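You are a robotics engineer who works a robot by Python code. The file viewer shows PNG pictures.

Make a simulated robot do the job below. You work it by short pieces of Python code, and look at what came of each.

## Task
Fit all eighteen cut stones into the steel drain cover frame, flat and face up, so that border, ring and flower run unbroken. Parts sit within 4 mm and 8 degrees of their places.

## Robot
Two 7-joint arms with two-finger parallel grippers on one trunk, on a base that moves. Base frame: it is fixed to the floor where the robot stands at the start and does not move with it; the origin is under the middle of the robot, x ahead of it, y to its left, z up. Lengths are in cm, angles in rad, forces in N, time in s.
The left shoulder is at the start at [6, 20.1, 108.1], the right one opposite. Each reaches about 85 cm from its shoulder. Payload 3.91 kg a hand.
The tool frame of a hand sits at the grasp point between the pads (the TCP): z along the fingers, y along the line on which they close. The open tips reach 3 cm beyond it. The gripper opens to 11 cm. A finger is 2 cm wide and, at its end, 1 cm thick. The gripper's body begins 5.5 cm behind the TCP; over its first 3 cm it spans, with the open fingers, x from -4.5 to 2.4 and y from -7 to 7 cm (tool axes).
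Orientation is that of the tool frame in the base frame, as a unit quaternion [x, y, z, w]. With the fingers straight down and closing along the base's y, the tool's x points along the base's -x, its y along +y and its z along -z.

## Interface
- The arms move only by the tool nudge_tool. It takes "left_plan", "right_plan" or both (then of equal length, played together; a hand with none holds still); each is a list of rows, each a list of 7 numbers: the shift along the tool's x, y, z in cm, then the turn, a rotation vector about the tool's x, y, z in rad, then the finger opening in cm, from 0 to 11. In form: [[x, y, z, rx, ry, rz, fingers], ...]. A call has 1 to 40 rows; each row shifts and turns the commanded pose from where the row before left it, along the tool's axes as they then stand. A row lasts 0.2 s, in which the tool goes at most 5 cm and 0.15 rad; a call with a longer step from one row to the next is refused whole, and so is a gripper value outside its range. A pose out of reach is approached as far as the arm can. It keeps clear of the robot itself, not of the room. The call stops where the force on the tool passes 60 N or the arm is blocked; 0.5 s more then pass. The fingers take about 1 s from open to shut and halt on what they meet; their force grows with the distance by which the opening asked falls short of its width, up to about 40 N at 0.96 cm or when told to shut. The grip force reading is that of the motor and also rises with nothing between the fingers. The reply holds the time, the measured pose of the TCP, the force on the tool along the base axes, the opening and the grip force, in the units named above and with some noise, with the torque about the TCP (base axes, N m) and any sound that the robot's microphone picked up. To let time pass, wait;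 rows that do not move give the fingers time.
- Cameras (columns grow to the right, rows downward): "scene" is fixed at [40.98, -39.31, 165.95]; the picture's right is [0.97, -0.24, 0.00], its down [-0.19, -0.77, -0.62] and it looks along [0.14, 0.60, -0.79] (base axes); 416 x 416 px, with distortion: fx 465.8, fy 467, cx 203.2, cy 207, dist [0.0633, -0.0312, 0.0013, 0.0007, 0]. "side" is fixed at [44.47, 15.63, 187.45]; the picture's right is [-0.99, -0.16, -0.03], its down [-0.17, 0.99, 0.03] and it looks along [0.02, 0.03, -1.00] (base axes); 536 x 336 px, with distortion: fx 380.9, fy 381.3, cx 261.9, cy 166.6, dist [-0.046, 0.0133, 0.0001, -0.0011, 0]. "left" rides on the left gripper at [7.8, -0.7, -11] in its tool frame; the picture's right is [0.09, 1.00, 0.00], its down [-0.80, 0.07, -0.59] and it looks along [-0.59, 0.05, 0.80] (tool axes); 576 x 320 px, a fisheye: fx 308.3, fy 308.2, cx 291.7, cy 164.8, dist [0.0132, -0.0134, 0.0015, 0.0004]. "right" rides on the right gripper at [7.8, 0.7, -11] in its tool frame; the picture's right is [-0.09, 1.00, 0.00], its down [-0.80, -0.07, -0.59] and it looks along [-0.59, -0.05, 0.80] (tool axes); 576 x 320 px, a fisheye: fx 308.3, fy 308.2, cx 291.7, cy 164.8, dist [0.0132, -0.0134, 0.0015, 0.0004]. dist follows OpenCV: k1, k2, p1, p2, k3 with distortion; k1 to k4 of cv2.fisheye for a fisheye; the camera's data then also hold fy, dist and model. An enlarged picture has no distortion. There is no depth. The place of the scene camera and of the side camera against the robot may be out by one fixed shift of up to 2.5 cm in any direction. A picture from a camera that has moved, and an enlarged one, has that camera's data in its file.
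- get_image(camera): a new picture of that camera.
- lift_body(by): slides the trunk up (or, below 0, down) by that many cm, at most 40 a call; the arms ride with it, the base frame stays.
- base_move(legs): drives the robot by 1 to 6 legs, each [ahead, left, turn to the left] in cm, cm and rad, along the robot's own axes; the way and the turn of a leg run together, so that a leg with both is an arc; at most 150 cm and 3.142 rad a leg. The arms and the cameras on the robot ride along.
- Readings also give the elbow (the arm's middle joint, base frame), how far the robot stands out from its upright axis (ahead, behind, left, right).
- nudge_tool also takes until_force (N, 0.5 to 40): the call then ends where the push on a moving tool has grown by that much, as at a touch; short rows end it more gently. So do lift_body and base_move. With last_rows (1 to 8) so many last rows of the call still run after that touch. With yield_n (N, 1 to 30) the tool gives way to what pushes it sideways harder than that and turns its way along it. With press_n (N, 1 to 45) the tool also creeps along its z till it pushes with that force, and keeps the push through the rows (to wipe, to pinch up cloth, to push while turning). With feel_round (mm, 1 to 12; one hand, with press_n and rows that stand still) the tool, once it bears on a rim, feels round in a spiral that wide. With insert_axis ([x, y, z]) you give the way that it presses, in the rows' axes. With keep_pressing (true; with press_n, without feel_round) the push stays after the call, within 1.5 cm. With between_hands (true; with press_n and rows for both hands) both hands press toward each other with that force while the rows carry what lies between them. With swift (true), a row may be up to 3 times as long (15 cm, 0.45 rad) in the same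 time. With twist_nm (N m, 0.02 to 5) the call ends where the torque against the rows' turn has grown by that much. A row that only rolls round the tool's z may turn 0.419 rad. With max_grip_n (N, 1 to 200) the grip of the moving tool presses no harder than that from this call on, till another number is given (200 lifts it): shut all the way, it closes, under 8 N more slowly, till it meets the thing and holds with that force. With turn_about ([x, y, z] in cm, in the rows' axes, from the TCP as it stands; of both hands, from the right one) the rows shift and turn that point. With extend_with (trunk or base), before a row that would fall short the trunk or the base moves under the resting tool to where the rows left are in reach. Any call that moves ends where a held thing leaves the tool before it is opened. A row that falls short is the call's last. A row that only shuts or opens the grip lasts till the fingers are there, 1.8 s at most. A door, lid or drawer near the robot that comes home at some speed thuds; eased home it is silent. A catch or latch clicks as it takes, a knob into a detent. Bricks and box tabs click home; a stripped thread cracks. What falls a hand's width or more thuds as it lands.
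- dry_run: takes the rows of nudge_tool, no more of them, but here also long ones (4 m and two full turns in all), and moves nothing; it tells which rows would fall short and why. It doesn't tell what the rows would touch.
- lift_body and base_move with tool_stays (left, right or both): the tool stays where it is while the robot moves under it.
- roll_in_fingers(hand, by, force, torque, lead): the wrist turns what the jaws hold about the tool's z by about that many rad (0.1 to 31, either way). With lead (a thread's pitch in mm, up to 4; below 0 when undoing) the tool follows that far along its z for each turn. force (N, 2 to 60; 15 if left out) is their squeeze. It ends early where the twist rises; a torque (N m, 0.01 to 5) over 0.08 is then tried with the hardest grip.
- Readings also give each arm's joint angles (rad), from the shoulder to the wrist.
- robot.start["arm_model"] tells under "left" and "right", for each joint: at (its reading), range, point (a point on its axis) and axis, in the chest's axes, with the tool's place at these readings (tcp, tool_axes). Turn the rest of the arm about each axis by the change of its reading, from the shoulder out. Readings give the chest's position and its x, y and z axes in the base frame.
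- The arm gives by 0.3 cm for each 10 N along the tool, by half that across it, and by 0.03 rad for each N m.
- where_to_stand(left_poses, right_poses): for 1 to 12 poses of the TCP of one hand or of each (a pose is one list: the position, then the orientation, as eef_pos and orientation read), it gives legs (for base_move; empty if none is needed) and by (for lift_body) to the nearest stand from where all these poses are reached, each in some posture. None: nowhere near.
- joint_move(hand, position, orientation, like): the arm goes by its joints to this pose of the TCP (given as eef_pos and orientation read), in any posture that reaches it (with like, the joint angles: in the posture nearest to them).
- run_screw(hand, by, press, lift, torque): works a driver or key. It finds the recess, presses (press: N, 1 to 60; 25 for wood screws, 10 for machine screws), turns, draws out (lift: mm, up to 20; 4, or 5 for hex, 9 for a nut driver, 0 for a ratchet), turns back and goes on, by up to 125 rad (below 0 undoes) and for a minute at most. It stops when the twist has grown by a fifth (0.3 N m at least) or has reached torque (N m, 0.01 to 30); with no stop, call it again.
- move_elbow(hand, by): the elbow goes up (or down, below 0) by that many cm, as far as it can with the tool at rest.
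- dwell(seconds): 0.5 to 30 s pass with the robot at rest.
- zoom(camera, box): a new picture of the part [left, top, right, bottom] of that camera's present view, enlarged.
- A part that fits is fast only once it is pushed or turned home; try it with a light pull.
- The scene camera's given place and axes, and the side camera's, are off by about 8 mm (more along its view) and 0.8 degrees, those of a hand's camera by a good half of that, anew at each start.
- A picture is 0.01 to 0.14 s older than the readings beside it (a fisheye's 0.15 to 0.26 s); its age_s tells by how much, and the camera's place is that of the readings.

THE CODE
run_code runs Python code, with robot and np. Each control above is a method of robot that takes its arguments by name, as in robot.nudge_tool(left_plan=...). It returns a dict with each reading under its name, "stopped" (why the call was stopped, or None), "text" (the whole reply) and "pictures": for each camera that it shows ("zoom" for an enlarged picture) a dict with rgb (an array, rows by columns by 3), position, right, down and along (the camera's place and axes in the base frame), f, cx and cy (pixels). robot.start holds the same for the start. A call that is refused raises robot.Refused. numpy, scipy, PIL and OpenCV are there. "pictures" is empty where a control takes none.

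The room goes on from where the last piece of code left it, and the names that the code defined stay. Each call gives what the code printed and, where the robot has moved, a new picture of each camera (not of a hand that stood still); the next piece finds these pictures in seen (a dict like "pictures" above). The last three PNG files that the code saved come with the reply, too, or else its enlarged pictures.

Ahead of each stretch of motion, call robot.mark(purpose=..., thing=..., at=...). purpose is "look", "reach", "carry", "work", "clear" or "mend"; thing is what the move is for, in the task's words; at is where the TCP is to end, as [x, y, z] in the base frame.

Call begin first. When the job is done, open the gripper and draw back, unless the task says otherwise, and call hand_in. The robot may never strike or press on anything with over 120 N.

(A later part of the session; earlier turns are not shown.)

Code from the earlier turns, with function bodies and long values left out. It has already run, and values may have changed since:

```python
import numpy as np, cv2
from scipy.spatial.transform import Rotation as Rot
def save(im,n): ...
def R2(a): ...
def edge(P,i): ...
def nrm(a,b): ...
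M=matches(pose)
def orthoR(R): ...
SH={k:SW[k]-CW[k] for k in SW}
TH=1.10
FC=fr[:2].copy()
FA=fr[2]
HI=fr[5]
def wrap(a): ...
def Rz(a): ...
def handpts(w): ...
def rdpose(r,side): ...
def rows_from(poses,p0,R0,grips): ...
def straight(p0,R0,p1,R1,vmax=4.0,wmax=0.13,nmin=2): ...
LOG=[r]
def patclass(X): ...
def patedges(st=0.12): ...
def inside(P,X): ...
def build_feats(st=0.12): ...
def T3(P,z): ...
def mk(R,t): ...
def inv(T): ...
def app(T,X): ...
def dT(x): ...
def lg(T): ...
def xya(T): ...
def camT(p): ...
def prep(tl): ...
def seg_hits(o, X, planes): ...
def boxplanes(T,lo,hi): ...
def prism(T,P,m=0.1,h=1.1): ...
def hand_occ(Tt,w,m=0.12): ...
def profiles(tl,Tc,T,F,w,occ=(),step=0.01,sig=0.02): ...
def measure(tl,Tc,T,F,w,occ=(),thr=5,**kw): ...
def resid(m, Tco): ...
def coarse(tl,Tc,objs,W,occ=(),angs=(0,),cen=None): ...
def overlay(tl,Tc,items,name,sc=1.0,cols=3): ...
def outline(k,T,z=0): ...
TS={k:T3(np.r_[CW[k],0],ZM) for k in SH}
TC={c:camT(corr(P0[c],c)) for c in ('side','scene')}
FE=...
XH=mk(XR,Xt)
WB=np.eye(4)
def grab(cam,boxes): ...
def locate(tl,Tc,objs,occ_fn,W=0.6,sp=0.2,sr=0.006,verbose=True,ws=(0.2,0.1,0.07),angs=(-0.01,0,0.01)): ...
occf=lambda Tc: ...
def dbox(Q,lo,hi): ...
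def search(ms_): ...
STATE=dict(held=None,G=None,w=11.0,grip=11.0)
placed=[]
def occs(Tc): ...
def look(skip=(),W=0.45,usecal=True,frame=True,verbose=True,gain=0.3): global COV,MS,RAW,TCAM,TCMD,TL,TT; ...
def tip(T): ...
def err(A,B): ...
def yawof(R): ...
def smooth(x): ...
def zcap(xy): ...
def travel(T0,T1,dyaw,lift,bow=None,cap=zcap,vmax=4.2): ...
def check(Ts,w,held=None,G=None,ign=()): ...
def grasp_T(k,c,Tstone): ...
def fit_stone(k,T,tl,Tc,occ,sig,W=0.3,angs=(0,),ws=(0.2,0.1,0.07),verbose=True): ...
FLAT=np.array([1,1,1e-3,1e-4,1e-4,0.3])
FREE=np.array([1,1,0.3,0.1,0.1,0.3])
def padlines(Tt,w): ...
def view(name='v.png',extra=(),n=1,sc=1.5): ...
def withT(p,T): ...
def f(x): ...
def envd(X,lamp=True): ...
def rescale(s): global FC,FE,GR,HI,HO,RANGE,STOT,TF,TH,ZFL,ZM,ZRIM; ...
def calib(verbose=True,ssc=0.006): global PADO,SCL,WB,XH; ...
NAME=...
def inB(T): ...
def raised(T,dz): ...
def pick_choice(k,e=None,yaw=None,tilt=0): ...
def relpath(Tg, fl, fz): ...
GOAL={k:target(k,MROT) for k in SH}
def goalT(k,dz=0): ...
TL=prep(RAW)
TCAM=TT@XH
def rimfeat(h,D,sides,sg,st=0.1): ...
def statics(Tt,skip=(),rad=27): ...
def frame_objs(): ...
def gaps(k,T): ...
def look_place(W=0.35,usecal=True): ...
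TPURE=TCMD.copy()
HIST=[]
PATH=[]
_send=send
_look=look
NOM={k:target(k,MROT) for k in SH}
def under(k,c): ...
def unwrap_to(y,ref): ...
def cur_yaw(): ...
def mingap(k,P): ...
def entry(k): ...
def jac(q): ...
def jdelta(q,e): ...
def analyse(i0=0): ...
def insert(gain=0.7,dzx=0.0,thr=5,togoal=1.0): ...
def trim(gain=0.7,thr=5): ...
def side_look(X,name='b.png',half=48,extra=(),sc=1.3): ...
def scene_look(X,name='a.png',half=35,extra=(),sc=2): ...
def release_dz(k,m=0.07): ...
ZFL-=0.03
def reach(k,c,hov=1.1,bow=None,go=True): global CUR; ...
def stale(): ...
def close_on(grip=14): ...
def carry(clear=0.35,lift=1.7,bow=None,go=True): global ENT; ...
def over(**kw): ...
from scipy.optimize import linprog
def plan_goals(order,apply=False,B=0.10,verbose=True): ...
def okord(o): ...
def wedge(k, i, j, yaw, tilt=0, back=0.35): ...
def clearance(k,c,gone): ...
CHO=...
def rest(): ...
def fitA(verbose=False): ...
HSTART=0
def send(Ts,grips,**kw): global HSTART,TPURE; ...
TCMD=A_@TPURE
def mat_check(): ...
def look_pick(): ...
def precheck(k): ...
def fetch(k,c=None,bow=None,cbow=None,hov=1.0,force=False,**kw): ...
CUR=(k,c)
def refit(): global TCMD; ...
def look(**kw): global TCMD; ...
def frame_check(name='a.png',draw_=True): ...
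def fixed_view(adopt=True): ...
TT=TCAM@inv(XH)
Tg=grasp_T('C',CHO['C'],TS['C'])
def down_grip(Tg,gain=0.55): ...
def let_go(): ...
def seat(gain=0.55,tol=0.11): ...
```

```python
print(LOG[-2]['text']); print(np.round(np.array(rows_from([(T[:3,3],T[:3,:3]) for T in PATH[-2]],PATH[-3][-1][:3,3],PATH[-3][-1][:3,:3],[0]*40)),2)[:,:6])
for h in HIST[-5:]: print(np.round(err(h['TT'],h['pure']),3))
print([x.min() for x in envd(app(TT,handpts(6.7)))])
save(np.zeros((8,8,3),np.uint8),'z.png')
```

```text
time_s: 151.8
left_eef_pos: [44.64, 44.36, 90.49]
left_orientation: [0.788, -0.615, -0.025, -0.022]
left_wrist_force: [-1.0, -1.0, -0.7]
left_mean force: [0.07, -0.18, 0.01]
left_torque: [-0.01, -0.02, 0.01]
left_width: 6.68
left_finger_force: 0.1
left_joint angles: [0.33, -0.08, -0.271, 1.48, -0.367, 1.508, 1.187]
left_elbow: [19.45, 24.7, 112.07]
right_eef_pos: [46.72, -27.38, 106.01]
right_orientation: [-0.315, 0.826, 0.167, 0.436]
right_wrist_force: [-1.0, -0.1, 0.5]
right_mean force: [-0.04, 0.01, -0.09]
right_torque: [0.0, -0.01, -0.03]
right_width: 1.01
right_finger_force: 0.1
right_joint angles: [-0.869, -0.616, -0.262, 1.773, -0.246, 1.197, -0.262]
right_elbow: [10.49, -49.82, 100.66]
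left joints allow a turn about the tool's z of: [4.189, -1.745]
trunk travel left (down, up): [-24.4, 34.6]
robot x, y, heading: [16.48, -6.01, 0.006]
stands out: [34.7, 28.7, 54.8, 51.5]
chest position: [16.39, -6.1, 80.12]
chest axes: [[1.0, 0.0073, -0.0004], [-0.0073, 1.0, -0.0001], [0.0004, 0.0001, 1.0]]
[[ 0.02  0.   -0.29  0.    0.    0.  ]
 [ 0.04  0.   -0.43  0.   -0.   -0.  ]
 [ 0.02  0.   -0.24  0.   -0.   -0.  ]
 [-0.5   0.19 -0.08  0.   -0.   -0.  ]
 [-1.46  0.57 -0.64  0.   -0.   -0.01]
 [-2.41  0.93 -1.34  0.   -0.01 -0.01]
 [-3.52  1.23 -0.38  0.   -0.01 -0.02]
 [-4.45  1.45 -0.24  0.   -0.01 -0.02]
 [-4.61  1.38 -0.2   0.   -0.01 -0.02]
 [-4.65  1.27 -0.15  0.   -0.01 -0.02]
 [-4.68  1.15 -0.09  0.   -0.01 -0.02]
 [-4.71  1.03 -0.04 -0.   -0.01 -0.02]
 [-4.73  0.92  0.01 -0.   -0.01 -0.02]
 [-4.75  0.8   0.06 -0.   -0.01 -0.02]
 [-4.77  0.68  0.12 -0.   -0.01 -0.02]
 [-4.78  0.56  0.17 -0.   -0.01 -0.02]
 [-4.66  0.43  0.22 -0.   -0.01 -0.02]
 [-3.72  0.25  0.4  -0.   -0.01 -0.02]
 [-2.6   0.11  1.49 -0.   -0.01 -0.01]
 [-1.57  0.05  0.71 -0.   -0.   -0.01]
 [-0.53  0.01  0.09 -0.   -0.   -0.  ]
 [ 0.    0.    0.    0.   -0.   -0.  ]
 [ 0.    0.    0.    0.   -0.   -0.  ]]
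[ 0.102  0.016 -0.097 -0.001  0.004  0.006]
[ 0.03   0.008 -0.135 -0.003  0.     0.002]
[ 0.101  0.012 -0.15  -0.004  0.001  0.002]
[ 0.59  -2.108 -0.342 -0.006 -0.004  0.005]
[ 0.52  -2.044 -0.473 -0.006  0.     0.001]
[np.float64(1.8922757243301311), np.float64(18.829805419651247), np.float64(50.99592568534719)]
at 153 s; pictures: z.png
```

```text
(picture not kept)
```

```python
print([np.round(np.linalg.svd(T[:3,:3])[1],4) for T in (TCMD,TPURE,TT,TCAM,STATE['G'])])
print([round(float(np.abs(np.linalg.svd(h['pure'][:3,:3])[1]-1).max()),5) for h in HIST[-24:]])
print([round(float(np.abs(np.linalg.svd(TS[k][:3,:3])[1]-1).max()),6) for k in TS])
save(np.zeros((8,8,3),np.uint8),'z.png')
```

```text
[array([1.365, 1.342, 0.963]), array([1.365, 1.342, 0.963]), array([1., 1., 1.]), array([1., 1., 1.]), array([1., 1., 1.])]
[0.0, 0.0, 0.0, 0.0, 0.0, 0.0, 0.0, 0.0, 0.0, 0.0, 0.0, 0.0, 0.0, 1e-05, 2e-05, 7e-05, 0.00021, 0.00064, 0.00192, 0.00385, 0.0116, 0.0352, 0.10917, 0.36457]
[0.0, 0.0, 0.0, 0.0, 0.0, 0.0, 0.0, 0.0, 0.0, 0.0, 0.0, 0.0, 0.0, 0.0, 0.0, 0.0, 0.0, 0.0]
at 153 s; pictures: z.png
```

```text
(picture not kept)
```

```python
def clean(T): return mk(orthoR(T[:3,:3]),T[:3,3])
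def send(Ts,grips,**kw):
    global TPURE,HSTART,TCMD
    for T in [TCMD,TPURE]+list(Ts): assert np.abs(T[:3,:3]@T[:3,:3].T-np.eye(3)).max()<1e-6
    TCMD=clean(TCMD); TPURE=clean(TPURE); Ts=[clean(T) for T in Ts]
    p,R=rdpose(LOG[-1],'left'); e=err(TCMD,inv(WB)@mk(R,p)); assert np.linalg.norm(e[:3])<0.7 and np.linalg.norm(e[3:])<0.03,e
    B=TPURE@inv(TCMD); r=_send(Ts,grips,**kw); PATH.append([B@T for T in Ts])
    if r['stopped']: TPURE=TCMD.copy(); HSTART=len(HIST)
    else: TPURE=clean(B@Ts[-1])
    return r
# restart the aim from the seen pose; the usual tracking error is removed from it as far as known
TCMD=clean(TT); TPURE=TCMD.copy(); HSTART=len(HIST)
HIST.append(dict(n=len(PATH),TT=TT.copy(),TC=TCAM.copy(),pure=TPURE.copy(),r=LOG[-1],sd=np.sqrt(np.diag(COV))))
def refit():
    global TCMD
    if len(HIST)-HSTART<12:
        E=np.array([err(h['TC']@inv(XH),h['pure']) for h in HIST[HSTART:]]); m=E.mean(0)
        Cn=mk(np.eye(3),np.mean([tip(h['pure']) for h in HIST[HSTART:]],0)); TCMD=clean(Cn@dT(m)@inv(Cn)@TPURE); return
    A,E,_=fitA(); w=0.85**np.arange(len(E))[::-1]; b=(np.clip(E[:,:3],-0.2,0.2)*w[:,None]).sum(0)/(w.sum()+2)
    TCMD=clean(mk(np.eye(3),b)@A@TPURE)
def look(**kw):
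    kw['gain']=0; T=_look(**kw); HIST.append(dict(n=len(PATH),TT=T.copy(),TC=TCAM.copy(),pure=TPURE.copy(),r=LOG[-1],sd=np.sqrt(np.diag(COV)))); refit(); return T
Tg=grasp_T('N',CHO['N'],TS['N']); print(err(Tg,TT))
send(relpath(Tg,[.6,1,1,1],[.6,1,1,1]),[STATE['grip']]*4,until_force=6); look(W=0.2); e=err(Tg,TT); print(e)
assert np.linalg.norm(e[:3])<0.25
close_on(); over(clear=0.45); view(sc=0.8)
```

```text
[ 0.121 -0.62   0.067  0.001 -0.002  0.001]
 t=154.2 rows=4 w=6.68 gf=0.2 F= [-0.4, 0.2, 0.6] q [0.31, -0.1, -0.24, 1.55, -0.39, 1.48, 1.25] chest z 80.12 
locate n=746/754 mad=0.006 coarse [-0.05  0.01  0.  ] sd [0.01  0.016 0.009]
 vision-reading [0.053, 0.054, -0.056, 0.001, 0.001, -0.002]  vision-cmd [-0.092, -0.058, 0.117, -0.001, 0.002, -0.001]
[ 0.092  0.058 -0.117  0.001 -0.002  0.001]
 t=155.4 rows=1 w=5.78 gf=11.3 F= [-0.9, -0.3, 1.2] q [0.31, -0.09, -0.24, 1.54, -0.39, 1.48, 1.24] chest z 80.12 
  stone N n=199/218 mad=0.006 d= [-0.09, 0.011, -0.013, 0.004, -0.0, -0.002] sd [0.004, 0.01, 0.015, 0.003, 0.003, 0.002]
 depth 0.283  stone w 5.80
 entry offset [0.09 0.15] gap 0.23 (at goal 0.09)
 check wall 2.7 shelf 12.1 drawer 8.7 jlim 0.41 ikerr -0.01 stones 0.45 C q_end [-0.44, 0.46, 0.48, 1.43, -0.39, 1.53, -0.58]
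 yaw 104>-87 rows 39
 t=163.9 rows=39 w=5.78 gf=12.0 F= [-0.2, 0.2, -0.1] q [-0.4, 0.46, 0.52, 1.44, -0.41, 1.54, -0.56] chest z 80.09 
locate n=1248/1474 mad=0.011 coarse [-0.02 -0.02  0.  ] sd [0.015 0.016 0.016]
 vision-reading [0.111, -0.037, -0.092, 0.001, 0.0, 0.0]  vision-cmd [0.087, 0.086, -0.191, 0.003, -0.002, 0.007]
  stone N n=215/218 mad=0.011 d= [-0.001, -0.001, -0.018, -0.004, 0.006, 0.001] sd [0.003, 0.01, 0.014, 0.003, 0.003, 0.002]
 off goal [0.184, 0.228, 0.46] above floor 1.365 tilt [-0.009, -0.006] tip-top 1.106 gaps {'C': 0.13, 'near': 0.3, 'right': 0.28}
off entry [0.091 0.082 0.46 ] dz 0.52 slip [ 0.001  0.002 -0.018 -0.004  0.006  0.001]
at 164 s; pictures: scene, left, side, v.png
```

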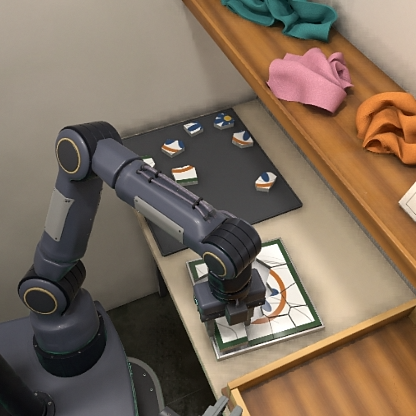

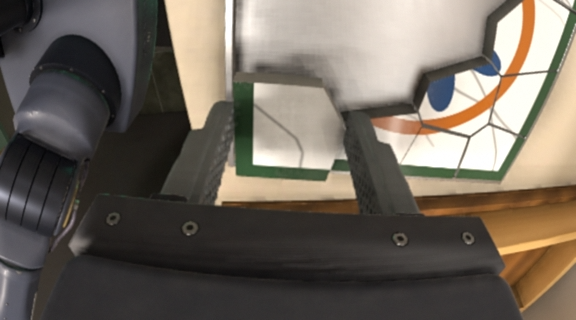

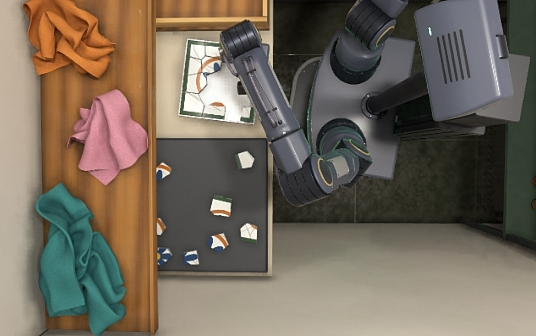

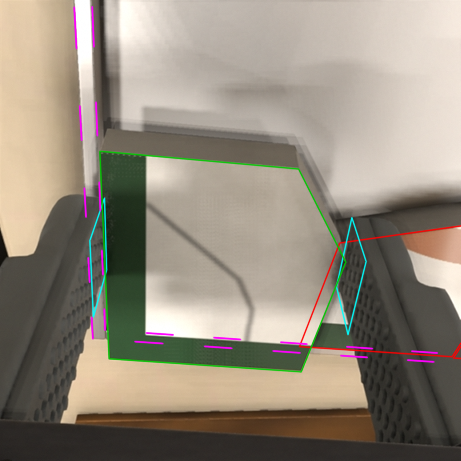

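```python
DEPTH=0.45
ok=seat(0.65)
for tl_ in (0,-4,4):
    c=pick_choice('D',1,-62,tl_); print(tl_); reach('D',c,hov=0.7,go=False)
view(sc=0.8)
```

```text
t=165.4 rows=6 w=5.78 gf=12.2 F= [0.4, -0.8, -1.7] q [-0.4, 0.46, 0.53, 1.46, -0.4, 1.51, -0.56] chest z 80.09 
locate n=1251/1489 mad=0.012 coarse [-0.01 -0.04  0.  ] sd [0.014 0.015 0.015]
 vision-reading [-0.003, 0.046, 0.027, 0.002, 0.001, -0.0]  vision-cmd [-0.019, 0.149, 0.051, -0.0, -0.004, -0.003]
  stone N n=215/218 mad=0.009 d= [-0.001, -0.006, -0.009, 0.0, 0.001, -0.0] sd [0.003, 0.009, 0.013, 0.002, 0.003, 0.002]
 off goal [0.006, 0.121, -0.359] above floor 0.683 tilt [-0.007, 0.001] tip-top 0.427 gaps {'C': 0.3, 'near': 0.1, 'right': 0.17}
 t=165.9 rows=2 w=5.78 gf=12.3 F= [-0.4, -0.3, -0.9] q [-0.4, 0.46, 0.52, 1.46, -0.4, 1.51, -0.56] chest z 80.09 
locate n=1255/1486 mad=0.013 coarse [ 0.1  -0.05  0.  ] sd [0.014 0.015 0.016]
 vision-reading [-0.048, 0.023, -0.056, -0.0, 0.001, -0.002]  vision-cmd [-0.004, 0.146, 0.019, 0.0, -0.006, 0.002]
  stone N n=217/218 mad=0.009 d= [0.0, -0.003, -0.004, 0.0, -0.0, 0.0] sd [0.003, 0.009, 0.013, 0.002, 0.003, 0.002]
 off goal [-0.004, 0.074, 0.11] above floor 0.569 tilt [-0.006, 0.0] tip-top 0.318 gaps {'C': 0.32, 'near': 0.12, 'right': 0.15}
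 t=166.9 rows=2 w=6.45 gf=0.1 F= [0.5, 0.2, -0.1] q [-0.4, 0.46, 0.52, 1.46, -0.4, 1.51, -0.55] chest z 80.09 
 SET N off goal [-0.027, 0.034, 0.18] dz -0.034 tilt [-0.002, -0.004] moved [-0.024, -0.04, 0.001] {'C': 0.34, 'near': 0.09, 'right': 0.11}
0
 check wall 15.9 shelf 1.3 drawer 9.0 jlim 0.24 ikerr -0.00 stones 0.70 D q_end [0.09, 0.63, 0.25, 0.78, -0.5, 1.76, -1.07]
-4
 check wall 16.4 shelf 1.3 drawer 9.0 jlim 0.20 ikerr -0.00 stones 0.65 D q_end [0.06, 0.66, 0.24, 0.75, -0.57, 1.81, -1.06]
4
 check wall 15.4 shelf 1.5 drawer 9.0 jlim 0.29 ikerr -0.00 stones 0.65 D q_end [0.13, 0.6, 0.26, 0.81, -0.44, 1.72, -1.08]
at 167 s; pictures: scene, left, side, v.png
```

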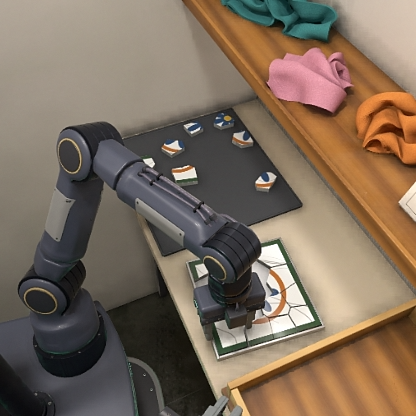

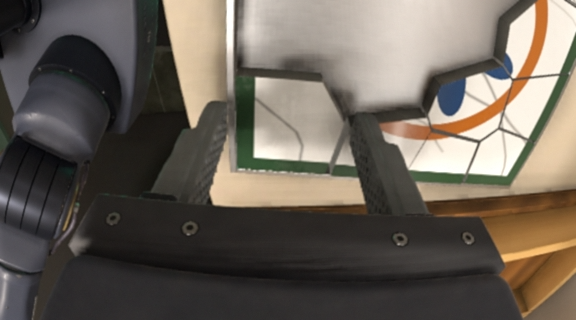

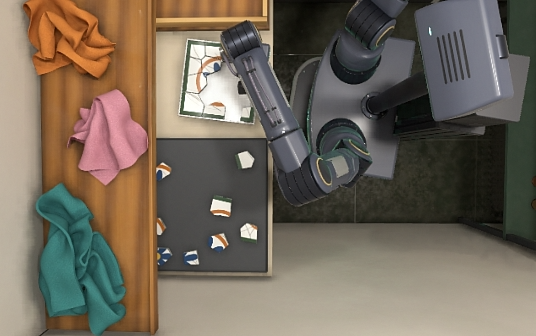

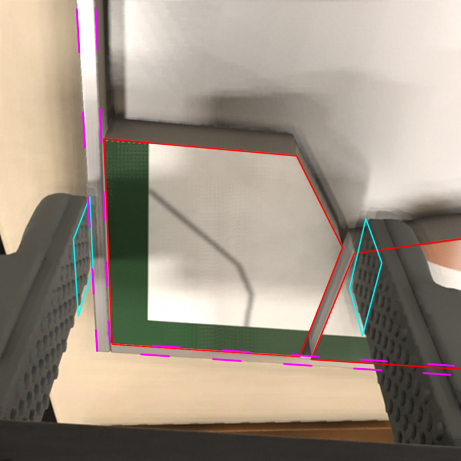

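```python
_locate=locate
def locate(tl,Tc,objs,occ_fn,W=0.6,sp=0.2,sr=0.006,**kw):
    occ=occ_fn(Tc); objs=[(T,F) for T,F in objs if profiles(tl,Tc,T,F,0.3,occ,step=0.05,sig=0.05)[0].sum()>15]
    if sum(len(measure(tl,Tc,T,F,0.3,occ)['d']) for T,F in objs)<60:
        print(' (no landmarks: pose from readings)'); return Tc,np.diag([sp]*3+[sr]*3)**2,[]
    return _locate(tl,Tc,objs,occ_fn,W=W,sp=sp,sr=sr,**kw)
def look_pick():
    k,c=CUR; look(); T,info=fit_stone(k,TS[k],TL,TCAM,occs(TCAM),FLAT,W=0.25,angs=(-.03,0,.03))
    assert info and info['n']>0.7*info['nvis'] and info['mad']<0.015,'stone not where expected'
    TS[k]=T; Tg=grasp_T(k,c,TS[k]); print(' to grasp',np.round(err(Tg,TT),3).tolist()); return Tg
def close_on(grip=14):
    k,c=CUR; G0=inv(TT)@TS[k]
    send([TCMD],[0],max_grip_n=grip)
    STATE['held']=k; STATE['G']=G0; look(W=0.2,usecal=False,verbose=False); sz=np.sqrt(np.diag(COV))[:3].max()
    T,info=fit_stone(k,TS[k],TL,TCAM,hand_occ(TT,STATE['w']),np.array([1,1,np.hypot(0.03,sz),0.01,0.01,0.3]),W=0.4,angs=np.arange(-0.09,0.1,0.03))
    STATE['G']=inv(TT)@T; STATE['G0']=STATE['G'].copy(); print(' depth %.3f  stone w %.2f'%(T[2,3]-tip(TT)[2],c['g']['w']))
    assert abs(STATE['w']-c['g']['w'])<0.3 and info['mad']<0.02
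def fetch(k,c=None,bow=None,cbow=None,hov=1.0,force=False,**kw):
    c=c or CHO[k]; assert precheck(k)>0.3 or force,'stone not seen from the fixed cameras'
    reach(k,c,bow=bow,hov=hov); Tg=look_pick(); fixed_view(); calib(False)
    globals()['TT']=TCAM@inv(XH)
    plan_goals(rest(),apply=True,B=0.08)
    down_grip(Tg); over(bow=cbow,**kw)
CHO['D']=pick_choice('D',1,-62,4)
fetch('D',hov=0.7,lift=0.9,clear=0.42); view(sc=0.8)
```

```text
precheck D [0.76, 0.86]
 check wall 15.4 shelf 1.5 drawer 9.0 jlim 0.29 ikerr -0.00 stones 0.65 D q_end [0.13, 0.6, 0.26, 0.81, -0.44, 1.72, -1.08]
 t=171.2 rows=18 w=6.65 gf=0.0 F= [0.5, 0.1, -1.0] q [0.12, 0.6, 0.24, 0.81, -0.43, 1.72, -1.08] chest z 80.09 
locate n=343/347 mad=0.007 coarse [ 0.12 -0.27  0.  ] sd [0.018 0.03  0.025]
 vision-reading [-0.071, 0.18, -0.11, 0.002, 0.001, 0.001]  vision-cmd [-0.091, 0.166, 0.02, 0.001, 0.003, 0.002]
  stone D n=198/198 mad=0.005 d= [0.001, 0.0, -0.0, 0.0, -0.0, 0.003] sd [0.003, 0.003, 0.001, 0.0, 0.0, 0.002]
 to grasp [0.092, -0.167, -1.17, -0.001, -0.003, 0.001]
 overhead changes {} | last N [-0.04 -0.01] {'C': 0.35, 'near': 0.09, 'right': 0.12}
DAJKEROB -7.31 D0.24 A0.24 J0.21 K0.24 E0.19 R0.15 O0.15 B0.19
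{'D': [0.01, -0.07], 'A': [0.01, -0.04], 'J': [0.02, -0.0], 'K': [-0.02, -0.05], 'E': [-0.0, -0.03], 'R': [-0.0, 0.02], 'O': [-0.04, -0.04], 'B': [-0.0, -0.0]}
 t=172.4 rows=5 w=6.65 gf=0.0 F= [-1.0, -0.1, -0.3] q [0.13, 0.6, 0.24, 0.85, -0.42, 1.68, -1.07] chest z 80.09 
 at grasp [0.006, 0.073, 0.022, -0.0, -0.002, 0.001]
 t=173.9 rows=1 w=5.70 gf=11.9 F= [0.7, 0.4, 0.4] q [0.13, 0.59, 0.24, 0.87, -0.42, 1.67, -1.07] chest z 80.09 
  stone D n=181/181 mad=0.005 d= [-0.09, -0.114, -0.035, 0.003, -0.004, 0.012] sd [0.01, 0.016, 0.027, 0.005, 0.004, 0.003]
 depth 0.396  stone w 5.73
 entry offset [-0.03  0.24] gap 0.24 (at goal 0.13)
 check wall 15.3 shelf 1.6 drawer 9.7 jlim 0.31 ikerr -0.01 stones 0.42 I q_end [-0.34, 0.5, 0.49, 1.34, -0.41, 1.57, -0.74]
 yaw -62>-91 rows 19
 t=178.2 rows=19 w=5.70 gf=11.6 F= [-0.9, 0.6, -0.5] q [-0.33, 0.51, 0.51, 1.34, -0.43, 1.57, -0.73] chest z 80.09 
locate n=1606/1801 mad=0.010 coarse [0.01 0.04 0.  ] sd [0.013 0.012 0.006]
 vision-reading [0.02, -0.039, -0.021, 0.0, 0.002, 0.0]  vision-cmd [0.019, 0.022, -0.105, 0.003, 0.001, 0.003]
  stone D n=166/181 mad=0.006 d= [-0.002, 0.001, -0.0, 0.0, 0.002, -0.002] sd [0.007, 0.01, 0.017, 0.004, 0.005, 0.004]
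 off goal [-0.017, 0.261, 0.065] above floor 1.441 tilt [0.002, -0.004] tip-top 1.046 gaps {'I': 0.22, 'C': 0.46, 'N': 0.27}
off entry [0.017 0.022 0.065] dz 0.66 slip [-0.002  0.    -0.     0.     0.002 -0.002]
at 178 s; pictures: scene, left, side, v.png
```

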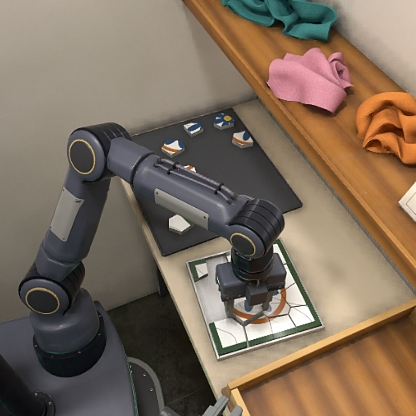

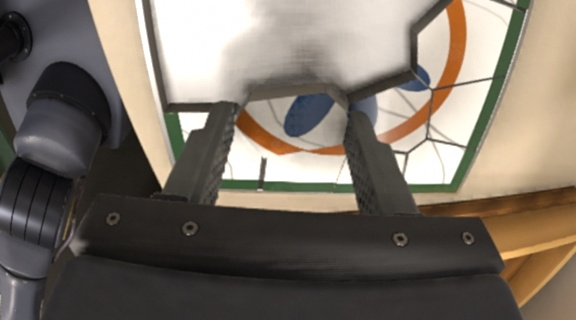

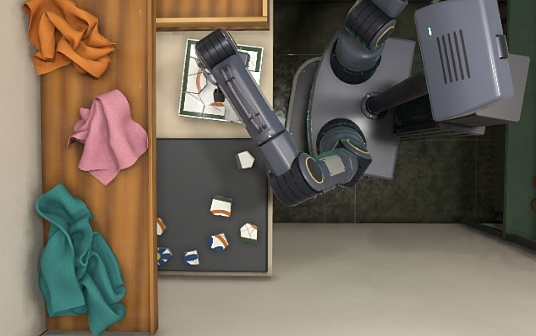

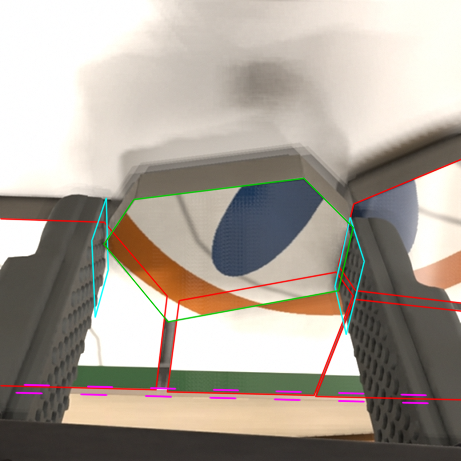

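```python
ok=seat()
precheck('A')
for tl_ in (9,11,13):
    c=pick_choice('A',5,56,tl_); print(tl_); reach('A',c,hov=0.9,go=False)
view(sc=0.8)
```

```text
t=179.6 rows=6 w=5.70 gf=11.9 F= [-0.2, 0.2, -0.8] q [-0.33, 0.51, 0.5, 1.36, -0.43, 1.55, -0.73] chest z 80.09 
locate n=1492/1568 mad=0.009 coarse [ 0.17 -0.19  0.  ] sd [0.013 0.012 0.006]
 vision-reading [-0.041, 0.086, -0.151, 0.001, 0.0, 0.0]  vision-cmd [0.06, 0.165, -0.057, 0.006, 0.001, 0.003]
  stone D n=157/181 mad=0.005 d= [0.003, -0.003, -0.001, -0.001, -0.003, 0.003] sd [0.007, 0.01, 0.017, 0.004, 0.005, 0.004]
 off goal [0.058, 0.149, 0.242] above floor 0.693 tilt [-0.001, -0.003] tip-top 0.299 gaps {'I': 0.14, 'C': 0.32, 'N': 0.27}
 t=180.4 rows=2 w=5.70 gf=11.2 F= [-0.6, -0.2, -0.4] q [-0.33, 0.51, 0.51, 1.36, -0.43, 1.54, -0.73] chest z 80.09 
locate n=1519/1632 mad=0.009 coarse [-0.05 -0.08  0.  ] sd [0.013 0.011 0.006]
 vision-reading [0.037, 0.091, 0.04, 0.001, 0.0, 0.0]  vision-cmd [0.079, 0.082, -0.008, 0.001, -0.002, -0.001]
  stone D n=162/181 mad=0.005 d= [-0.001, 0.0, -0.001, 0.0, 0.0, -0.0] sd [0.007, 0.01, 0.017, 0.004, 0.005, 0.004]
 off goal [0.043, 0.013, -0.148] above floor 0.702 tilt [-0.003, 0.003] tip-top 0.309 gaps {'I': 0.16, 'C': 0.21, 'N': 0.17}
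 t=181.2 rows=2 w=6.34 gf=0.1 F= [0.9, -0.3, 1.1] q [-0.33, 0.51, 0.51, 1.36, -0.43, 1.54, -0.74] chest z 80.09 
 SET D off goal [0.063, 0.004, -0.496] dz 0.008 tilt [-0.005, 0.002] moved [0.02, -0.009, -0.006] {'I': 0.15, 'C': 0.2, 'N': 0.18}
 precheck A [0.61, 0.96]
9
 check wall 2.1 shelf 2.0 drawer 9.8 jlim 0.35 ikerr -0.01 stones 0.80 A q_end [0.32, 0.61, -0.13, 0.58, -0.32, 1.66, 0.45]
11
 check wall 2.4 shelf 2.1 drawer 9.8 jlim 0.41 ikerr -0.01 stones 0.78 A q_end [0.31, 0.58, -0.13, 0.65, -0.34, 1.6, 0.47]
13
 check wall 2.6 shelf 2.2 drawer 9.8 jlim 0.42 ikerr -0.01 stones 0.75 A q_end [0.3, 0.54, -0.13, 0.72, -0.37, 1.54, 0.49]
at 181 s; pictures: scene, left, side, v.png
```

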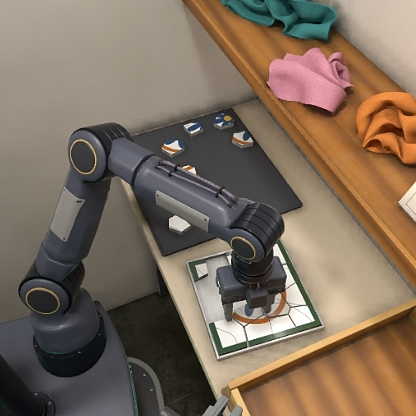

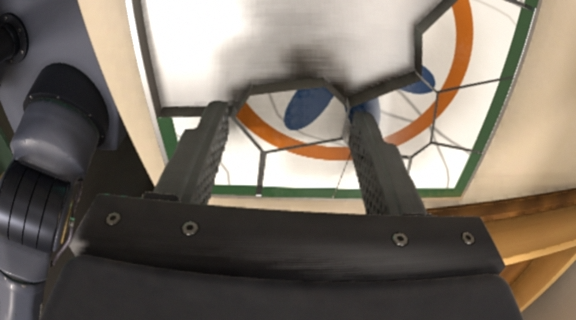

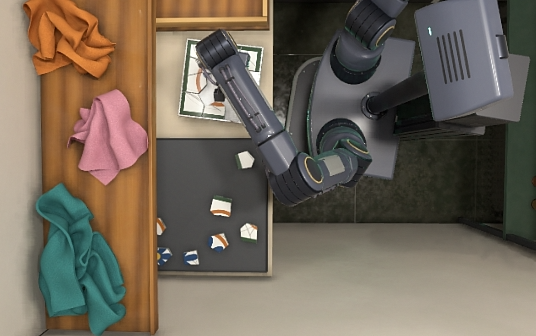

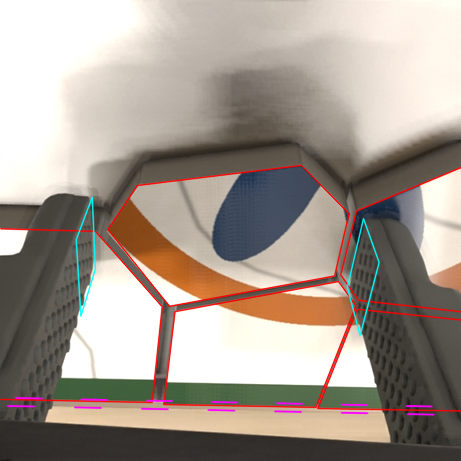

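```python
CHO['A']=pick_choice('A',5,56,10); DEPTH=0.42
reach('A',CHO['A'],hov=0.9); Tg=look_pick(); fixed_view(); plan_goals(rest(),apply=True,B=0.08); view(sc=0.8,extra=[(X,(255,255,0)) for X,_ in padlines(Tg,STATE['w'])])
```

```text
check wall 2.2 shelf 2.0 drawer 9.8 jlim 0.38 ikerr -0.01 stones 0.79 A q_end [0.31, 0.6, -0.13, 0.62, -0.33, 1.63, 0.46]
 t=187.8 rows=29 w=5.77 gf=0.0 F= [0.2, 0.0, -0.5] q [0.3, 0.6, -0.16, 0.62, -0.31, 1.62, 0.46] chest z 80.09 
locate n=539/540 mad=0.007 coarse [ 0.03 -0.03  0.  ] sd [0.025 0.019 0.009]
 vision-reading [-0.04, 0.005, 0.063, 0.002, -0.001, -0.002]  vision-cmd [0.132, 0.048, -0.03, 0.007, -0.0, -0.002]
  stone A n=178/178 mad=0.008 d= [-0.004, 0.0, -0.0, -0.0, -0.0, 0.0] sd [0.004, 0.003, 0.001, 0.0, 0.0, 0.002]
 to grasp [-0.135, -0.048, -1.29, -0.007, 0.0, 0.002]
 overhead changes {} | last D [ 0.08 -0.07] {'I': 0.14, 'C': 0.19, 'N': 0.18}
AJKEROB -6.30 A0.22 J0.21 K0.24 E0.19 R0.15 O0.15 B0.19
{'A': [0.01, -0.01], 'J': [0.02, 0.0], 'K': [-0.02, -0.05], 'E': [-0.0, -0.0], 'R': [-0.0, 0.05], 'O': [-0.05, -0.04], 'B': [-0.0, -0.0]}
at 188 s; pictures: scene, left, side, v.png
```

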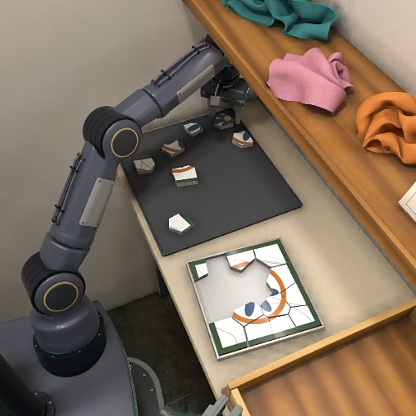

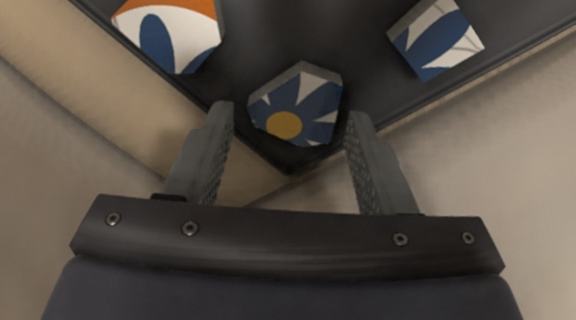

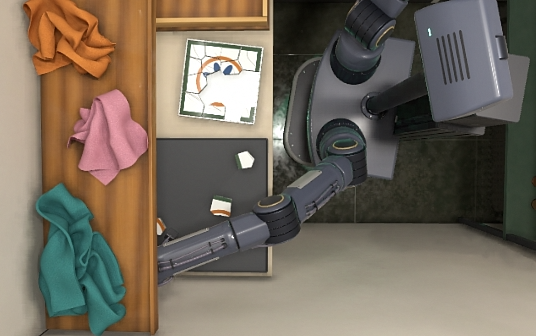

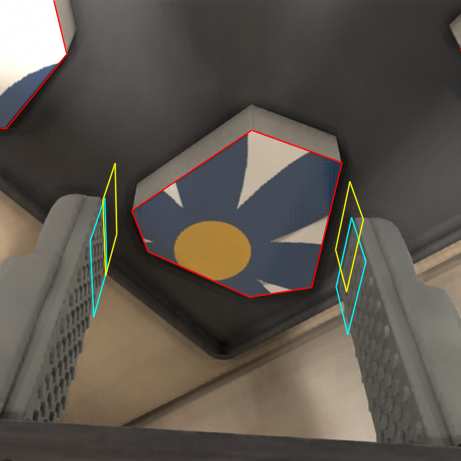

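```python
down_grip(Tg); over(lift=1.65,clear=0.42); view(sc=0.8)
```

```text
t=189.0 rows=5 w=5.77 gf=0.1 F= [0.3, -0.8, 0.0] q [0.31, 0.58, -0.16, 0.69, -0.3, 1.57, 0.46] chest z 80.09 
 at grasp [-0.04, -0.019, 0.011, 0.004, 0.005, 0.003]
 t=190.5 rows=1 w=4.79 gf=11.6 F= [0.1, 0.0, 0.0] q [0.31, 0.58, -0.16, 0.68, -0.3, 1.58, 0.46] chest z 80.09 
  stone A n=148/152 mad=0.011 d= [-0.048, -0.014, -0.004, -0.002, 0.001, 0.0] sd [0.012, 0.019, 0.027, 0.004, 0.004, 0.003]
 depth 0.388  stone w 4.90
 entry offset [-0.22  0.31] gap 0.24 (at goal 0.11)
 check wall 2.3 shelf 1.8 drawer 10.8 jlim 0.25 ikerr -0.01 stones 0.42 D q_end [-0.2, 0.6, 0.54, 1.15, -0.4, 1.74, -1.89]
 yaw 56>-148 rows 40
 t=198.6 rows=40 w=4.79 gf=11.9 F= [-0.5, -0.1, -1.2] q [-0.18, 0.61, 0.57, 1.16, -0.42, 1.74, -1.88] chest z 79.97 
locate n=1926/2190 mad=0.012 coarse [ 0.04 -0.11  0.  ] sd [0.006 0.009 0.003]
 vision-reading [-0.057, 0.068, -0.104, 0.002, 0.001, -0.001]  vision-cmd [0.005, 0.021, -0.075, 0.002, -0.001, -0.002]
  stone A n=145/152 mad=0.009 d= [0.001, -0.002, -0.011, 0.001, 0.003, 0.0] sd [0.008, 0.013, 0.017, 0.003, 0.003, 0.003]
 off goal [-0.217, 0.33, -0.127] above floor 1.460 tilt [-0.004, 0.0] tip-top 1.082 gaps {'P': 0.23, 'D': 0.26}
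off entry [ 0.004  0.019 -0.127] dz 0.74 slip [-0.001  0.002 -0.011  0.001  0.003  0.   ]
at 199 s; pictures: scene, left, side, v.png
```

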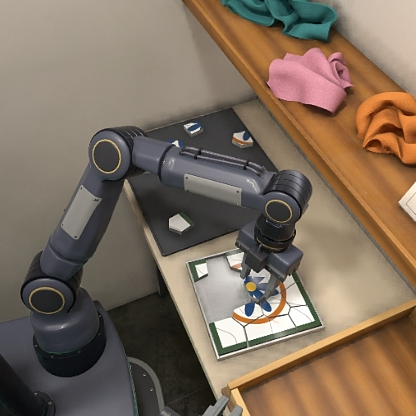

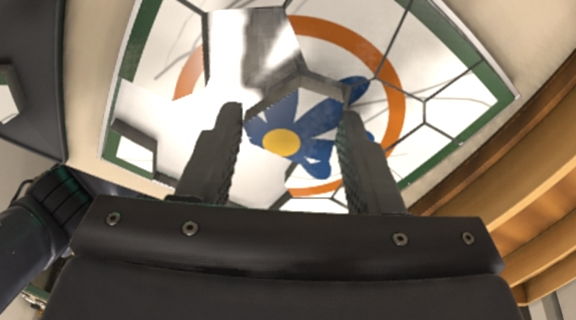

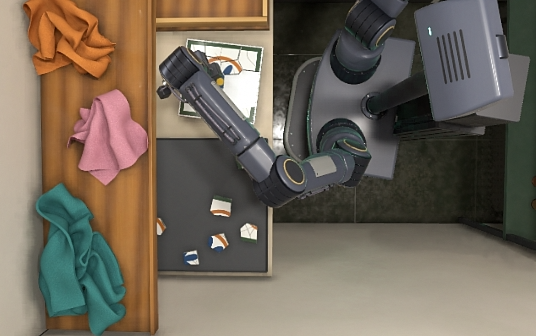

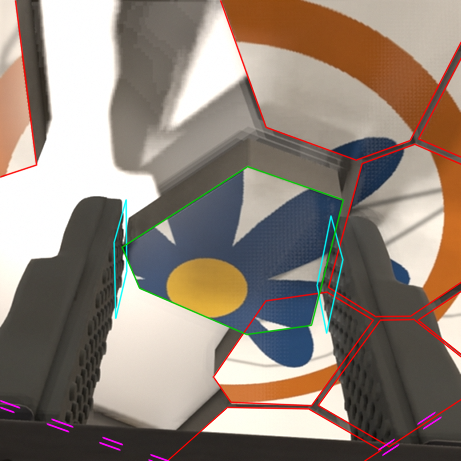

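```python
def insert(gain=0.55,dzx=0.0,thr=5,togoal=1.0):
    k,c=CUR; G=STATE['G']; T=TT@G; dz=release_dz(k)+dzx; now=xya(T)
    d=ENT-now; d[2]=wrap(d[2]); P1=now+gain*d; sh=GOAL[k]-ENT
    z0=T[2,3]; z1=ZFL+TH+dz+0.3*min(0,err(TT,TCMD)[2]); zin=ZFL+TH+0.92
    tl_=Rot.from_rotvec(np.r_[np.cross(T[:3,2],[0,0,1])[:2]*0.6,0]).as_matrix()
    def pose_(P,z): return TCMD@inv(TT)@mk(Rz(wrap(P[2]-now[2]))@tl_@T[:3,:3],np.r_[P[:2],z])@inv(G)
    Ts=[pose_(P1,z0-0.08)]
    for f in (.25,.6,.88,1):
        z=z0-0.08+(z1-z0+0.08)*f; Ts.append(pose_(P1+sh*togoal*(1 if f==1 else np.clip((zin-z)/0.4,0,0.6)),z))
    Ts+=[Ts[-1]]*2
    r=send(Ts,[0]*len(Ts),until_force=thr); return look_place(0.25)
DEPTH=0.42
if seat(): fetch('J',clear=0.42)
view(sc=0.8)
```

```text
t=200.4 rows=7 w=4.79 gf=11.1 F= [0.2, -0.4, -1.0] q [-0.18, 0.62, 0.56, 1.17, -0.42, 1.72, -1.87] chest z 79.97 
locate n=1789/2047 mad=0.011 coarse [-0.1  -0.01  0.  ] sd [0.006 0.01  0.003]
 vision-reading [0.046, 0.076, -0.154, 0.001, 0.0, 0.0]  vision-cmd [-0.023, -0.131, -0.11, 0.001, -0.004, -0.003]
  stone A n=147/152 mad=0.009 d= [-0.005, -0.002, -0.008, -0.001, -0.001, -0.002] sd [0.008, 0.013, 0.017, 0.003, 0.003, 0.003]
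 off goal [-0.033, -0.143, -0.219] above floor 0.666 tilt [-0.003, -0.001] tip-top 0.296 gaps {'P': 0.17, 'I': 0.07, 'D': 0.02}
 t=200.9 rows=2 w=4.79 gf=12.2 F= [-0.1, -0.1, -0.6] q [-0.18, 0.61, 0.57, 1.17, -0.42, 1.72, -1.88] chest z 79.97 
locate n=1799/2068 mad=0.011 coarse [-0.05  0.13  0.  ] sd [0.006 0.01  0.003]
 vision-reading [0.022, -0.121, -0.121, 0.002, 0.0, -0.001]  vision-cmd [-0.083, -0.131, -0.129, 0.002, -0.005, -0.005]
  stone A n=146/151 mad=0.008 d= [-0.004, -0.004, -0.006, 0.0, -0.0, 0.0] sd [0.008, 0.013, 0.017, 0.003, 0.003, 0.003]
 off goal [-0.085, -0.086, -0.222] above floor 0.659 tilt [-0.003, -0.001] tip-top 0.296 gaps {'P': 0.21, 'I': 0.14, 'D': 0.03}
 t=202.1 rows=2 w=4.79 gf=12.0 F= [0.5, 0.2, -1.4] q [-0.18, 0.62, 0.56, 1.16, -0.42, 1.74, -1.87] chest z 79.97 
locate n=1802/2079 mad=0.011 coarse [0.01 0.1  0.  ] sd [0.006 0.01  0.003]
 vision-reading [-0.027, -0.074, -0.139, 0.002, 0.002, 0.0]  vision-cmd [-0.023, -0.095, -0.035, 0.004, 0.003, 0.001]
  stone A n=146/151 mad=0.009 d= [-0.004, -0.002, -0.005, 0.0, -0.001, -0.001] sd [0.008, 0.013, 0.017, 0.003, 0.003, 0.003]
 off goal [0.01, -0.023, 0.228] above floor 0.765 tilt [0.008, -0.004] tip-top 0.408 gaps {'P': 0.1, 'I': 0.13, 'D': 0.13}
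 t=203.1 rows=2 w=5.42 gf=0.1 F= [1.6, 0.2, 0.3] q [-0.18, 0.62, 0.56, 1.17, -0.42, 1.73, -1.87] chest z 79.97 
 SET A off goal [0.081, 0.124, 0.003] dz -0.078 tilt [-0.003, 0.004] moved [0.071, 0.147, -0.004] {'P': -0.0, 'I': 0.23, 'D': 0.29}
 precheck J [1.0, 0.41]
 check wall 4.7 shelf 3.0 drawer 10.9 jlim 0.26 ikerr -0.01 stones 1.00 J q_end [0.3, 0.13, -0.16, 1.28, -0.29, 1.57, 1.12]
 t=211.6 rows=38 w=6.40 gf=0.1 F= [0.0, 0.0, -1.0] q [0.28, 0.13, -0.18, 1.28, -0.29, 1.57, 1.12] chest z 80.0 
locate n=617/617 mad=0.005 coarse [ 0.03 -0.06  0.  ] sd [0.011 0.024 0.01 ]
 vision-reading [-0.037, 0.062, -0.011, 0.003, -0.0, -0.001]  vision-cmd [-0.081, 0.06, -0.149, 0.003, 0.002, -0.006]
  stone J n=230/230 mad=0.005 d= [-0.001, -0.0, 0.0, -0.0, -0.0, -0.001] sd [0.003, 0.003, 0.001, 0.0, 0.0, 0.002]
 to grasp [0.08, -0.06, -1.271, -0.003, -0.002, 0.005]
 overhead changes {} | last A [0.09 0.12] {'P': -0.0, 'I': 0.23, 'D': 0.3}
Traceback (most recent call last):
  File "code93", line 14, in <module>
    if seat(): fetch('J',clear=0.42)
               ~~~~~^^^^^^^^^^^^^^^^
  File "code89", line 23, in fetch
    plan_goals(rest(),apply=True,B=0.08)
    ~~~~~~~~~~^^^^^^^^^^^^^^^^^^^^^^^^^^
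  File "code67", line 28, in plan_goals
    r=linprog(c,np.array(A),b,bounds=bd*n); X=r.x.reshape(n,8)
                                              ^^^^^^^^^^^
AttributeError: 'NoneType' object has no attribute 'reshape'
at 212 s; pictures: scene, left, side, 870_zoom.png, 871_zoom.png, 872_zoom.png
```

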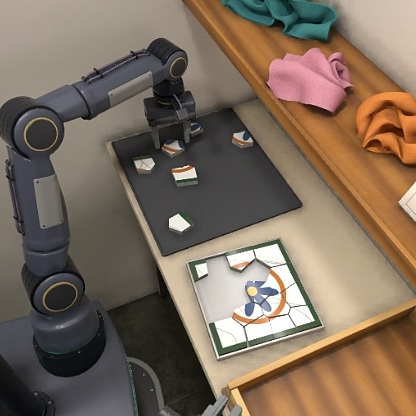

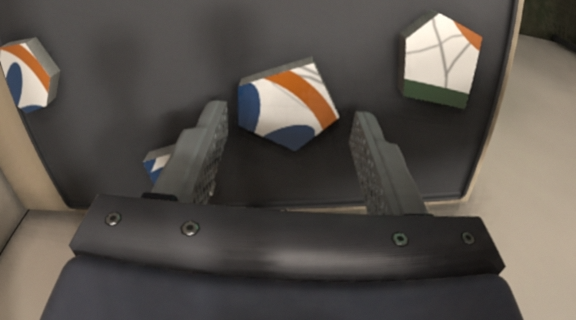

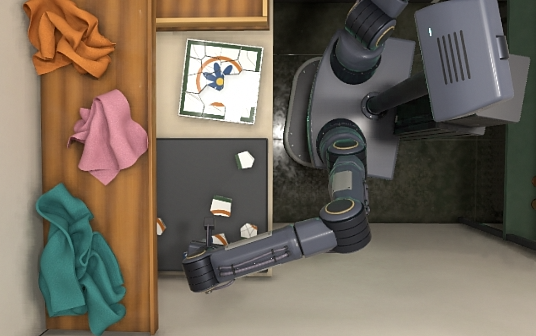

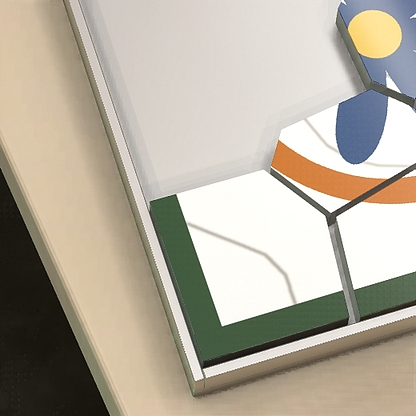

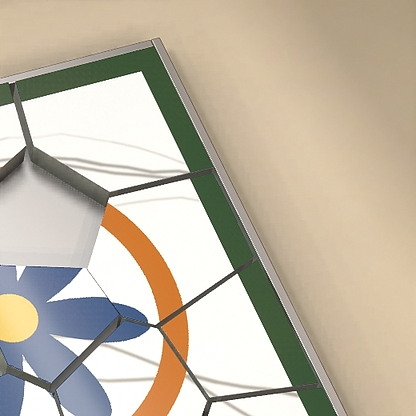

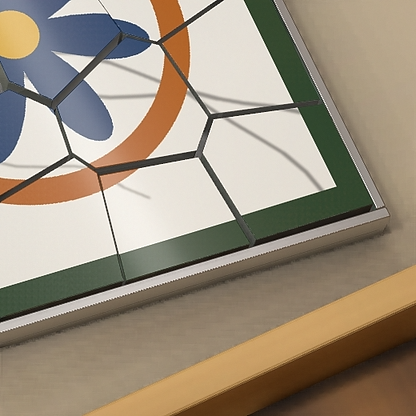

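```python
def plan_goals(order,apply=False,B=0.10,verbose=True,gj=0.11,gw=0.07):
    n=len(order); ix={k:i for i,k in enumerate(order)}; nv=9*n   # f(2) e(2) m m2 |f|(2) slack
    P={k:(outline(k,TS[k])[:,:2] if k in placed else SH[k]@R2(NOM[k][2]).T+NOM[k][:2]) for k in SH}
    A=[];b=[]
    def con(terms,rhs):
        r=np.zeros(nv)
        for j,v in terms: r[j]+=v
        A.append(r); b.append(rhs)
    def vec(k,o,v): return [(9*ix[k]+o,v[0]),(9*ix[k]+o+1,v[1])] if k in ix else []
    for k,i,l,j in M:
        if k not in ix and l not in ix: continue
        a,b_=edge(P[k],i); c,d=edge(P[l],j); nn=nrm(a,b_); g0=min(nn@(d-a),nn@(c-b_))
        if ix.get(k,-1)<ix.get(l,-1): k,l,nn=l,k,-nn
        con(vec(k,0,nn)+vec(l,0,-nn)+[(9*ix[k]+8,-1)],g0-gj)
        con(vec(k,2,nn)+vec(l,0,-nn)+[(9*ix[k]+4,1)],g0)
    for k in order:
        o=9*ix[k]
        for s in range(4):
            nn=R2(FA+s*np.pi/2)[:,0]; g0=HI-((P[k]-FC)@nn).max()
            if g0<1: con(vec(k,0,nn),g0-gw); con(vec(k,2,nn)+[(o+4,1)],g0)
        con([(o+5,1),(o+4,-1)],0)
        for a in (0,1):
            for s in (1,-1): con([(o+2+a,s),(o+a,-s)],0.25); con([(o+a,s),(o+6+a,-1)],0)
        for s in (1,-1):
            for t in (1,-1): con([(o,s),(o+1,t)],B*1.5)
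    c=np.tile([0,0,0,0,-1,-4,0.25,0.25,6],n); bd=[(-B,B)]*2+[(-.4,.4)]*2+[(-.2,.24),(-.2,.19),(0,1),(0,1),(0,1)]
    r=linprog(c,np.array(A),b,bounds=bd*n); X=r.x.reshape(n,9)
    if verbose: print(order,'%.2f'%r.fun,' '.join('%s%.2f'%(k,x[4]) for k,x in zip(order,X)))
    if apply:
        for k,x in zip(order,X): GOAL[k]=NOM[k]+np.r_[x[:2],0]
        if verbose: print({k:np.round(x[:2],2).tolist() for k,x in zip(order,X)})
    return r.fun
import itertools
res_=sorted((plan_goals('J'+''.join(p),verbose=False,B=0.12),'J'+''.join(p)) for p in itertools.permutations('KEROB'))
for f_,o_ in res_[:6]: plan_goals(o_,B=0.12)
plan_goals(rest(),B=0.12,apply=True)
t1,t2=frame_check()
```

```text
JKEBOR -5.19 J0.16 K0.24 E0.24 B0.23 O0.15 R0.14
JKEBRO -5.19 J0.16 K0.24 E0.24 B0.23 R0.14 O0.15
JKEOBR -5.19 J0.16 K0.24 E0.23 O0.16 B0.19 R0.14
JKOEBR -5.19 J0.16 K0.24 O0.16 E0.23 B0.19 R0.14
JOKEBR -5.19 J0.16 O0.24 K0.15 E0.24 B0.19 R0.14
JROKEB -5.18 J0.16 R0.15 O0.24 K0.15 E0.24 B0.18
JKEROB -5.16 J0.16 K0.24 E0.23 R0.15 O0.15 B0.18
{'J': [-0.0, 0.1], 'K': [-0.0, -0.05], 'E': [-0.0, -0.0], 'R': [-0.02, 0.05], 'O': [-0.05, -0.04], 'B': [-0.0, -0.0]}
P off nominal: overhead [-0.05, -0.0, -0.06] n0.99 mad0.006 | scene [-0.05, 0.03, -0.07] n0.99 mad0.006
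M off nominal: overhead [0.09, 0.07, -0.1] n0.92 mad0.006 | scene [0.08, 0.1, -0.11] n1.00 mad0.007
H off nominal: overhead [0.01, 0.03, 0.03] n0.97 mad0.005 | scene [0.01, 0.06, -0.02] n1.00 mad0.005
L off nominal: overhead [0.08, -0.02, 0.42] n0.90 mad0.004 | scene [0.07, 0.01, 0.34] n1.00 mad0.007
G off nominal: overhead [-0.02, 0.13, -0.19] n0.77 mad0.007 | scene [-0.03, 0.16, -0.14] n0.97 mad0.005
F off nominal: overhead [0.04, -0.12, 0.06] n0.91 mad0.009 | scene [0.03, -0.09, 0.09] n0.93 mad0.006
I off nominal: overhead [0.04, -0.01, -0.39] n1.00 mad0.007 | scene [0.04, 0.03, -0.37] n1.00 mad0.006
Q off nominal: overhead [0.02, -0.08, -1.04] n0.42 mad0.008 | scene [-0.01, -0.03, -0.99] n1.00 mad0.008
C off nominal: overhead [0.14, -0.09, 0.08] n0.97 mad0.007 | scene [0.14, -0.04, -0.02] n0.96 mad0.006
N off nominal: overhead [-0.05, -0.02, 0.13] n0.98 mad0.009 | scene [-0.04, 0.03, 0.11] n1.00 mad0.009
D off nominal: overhead [0.07, -0.07, -0.5] n1.00 mad0.006 | scene [0.07, -0.03, -0.46] n0.99 mad0.005
A off nominal: overhead [0.1, 0.12, -0.04] n0.93 mad0.011 | scene [0.07, 0.15, 0.13] n0.98 mad0.011
at 212 s; pictures: a.png
```

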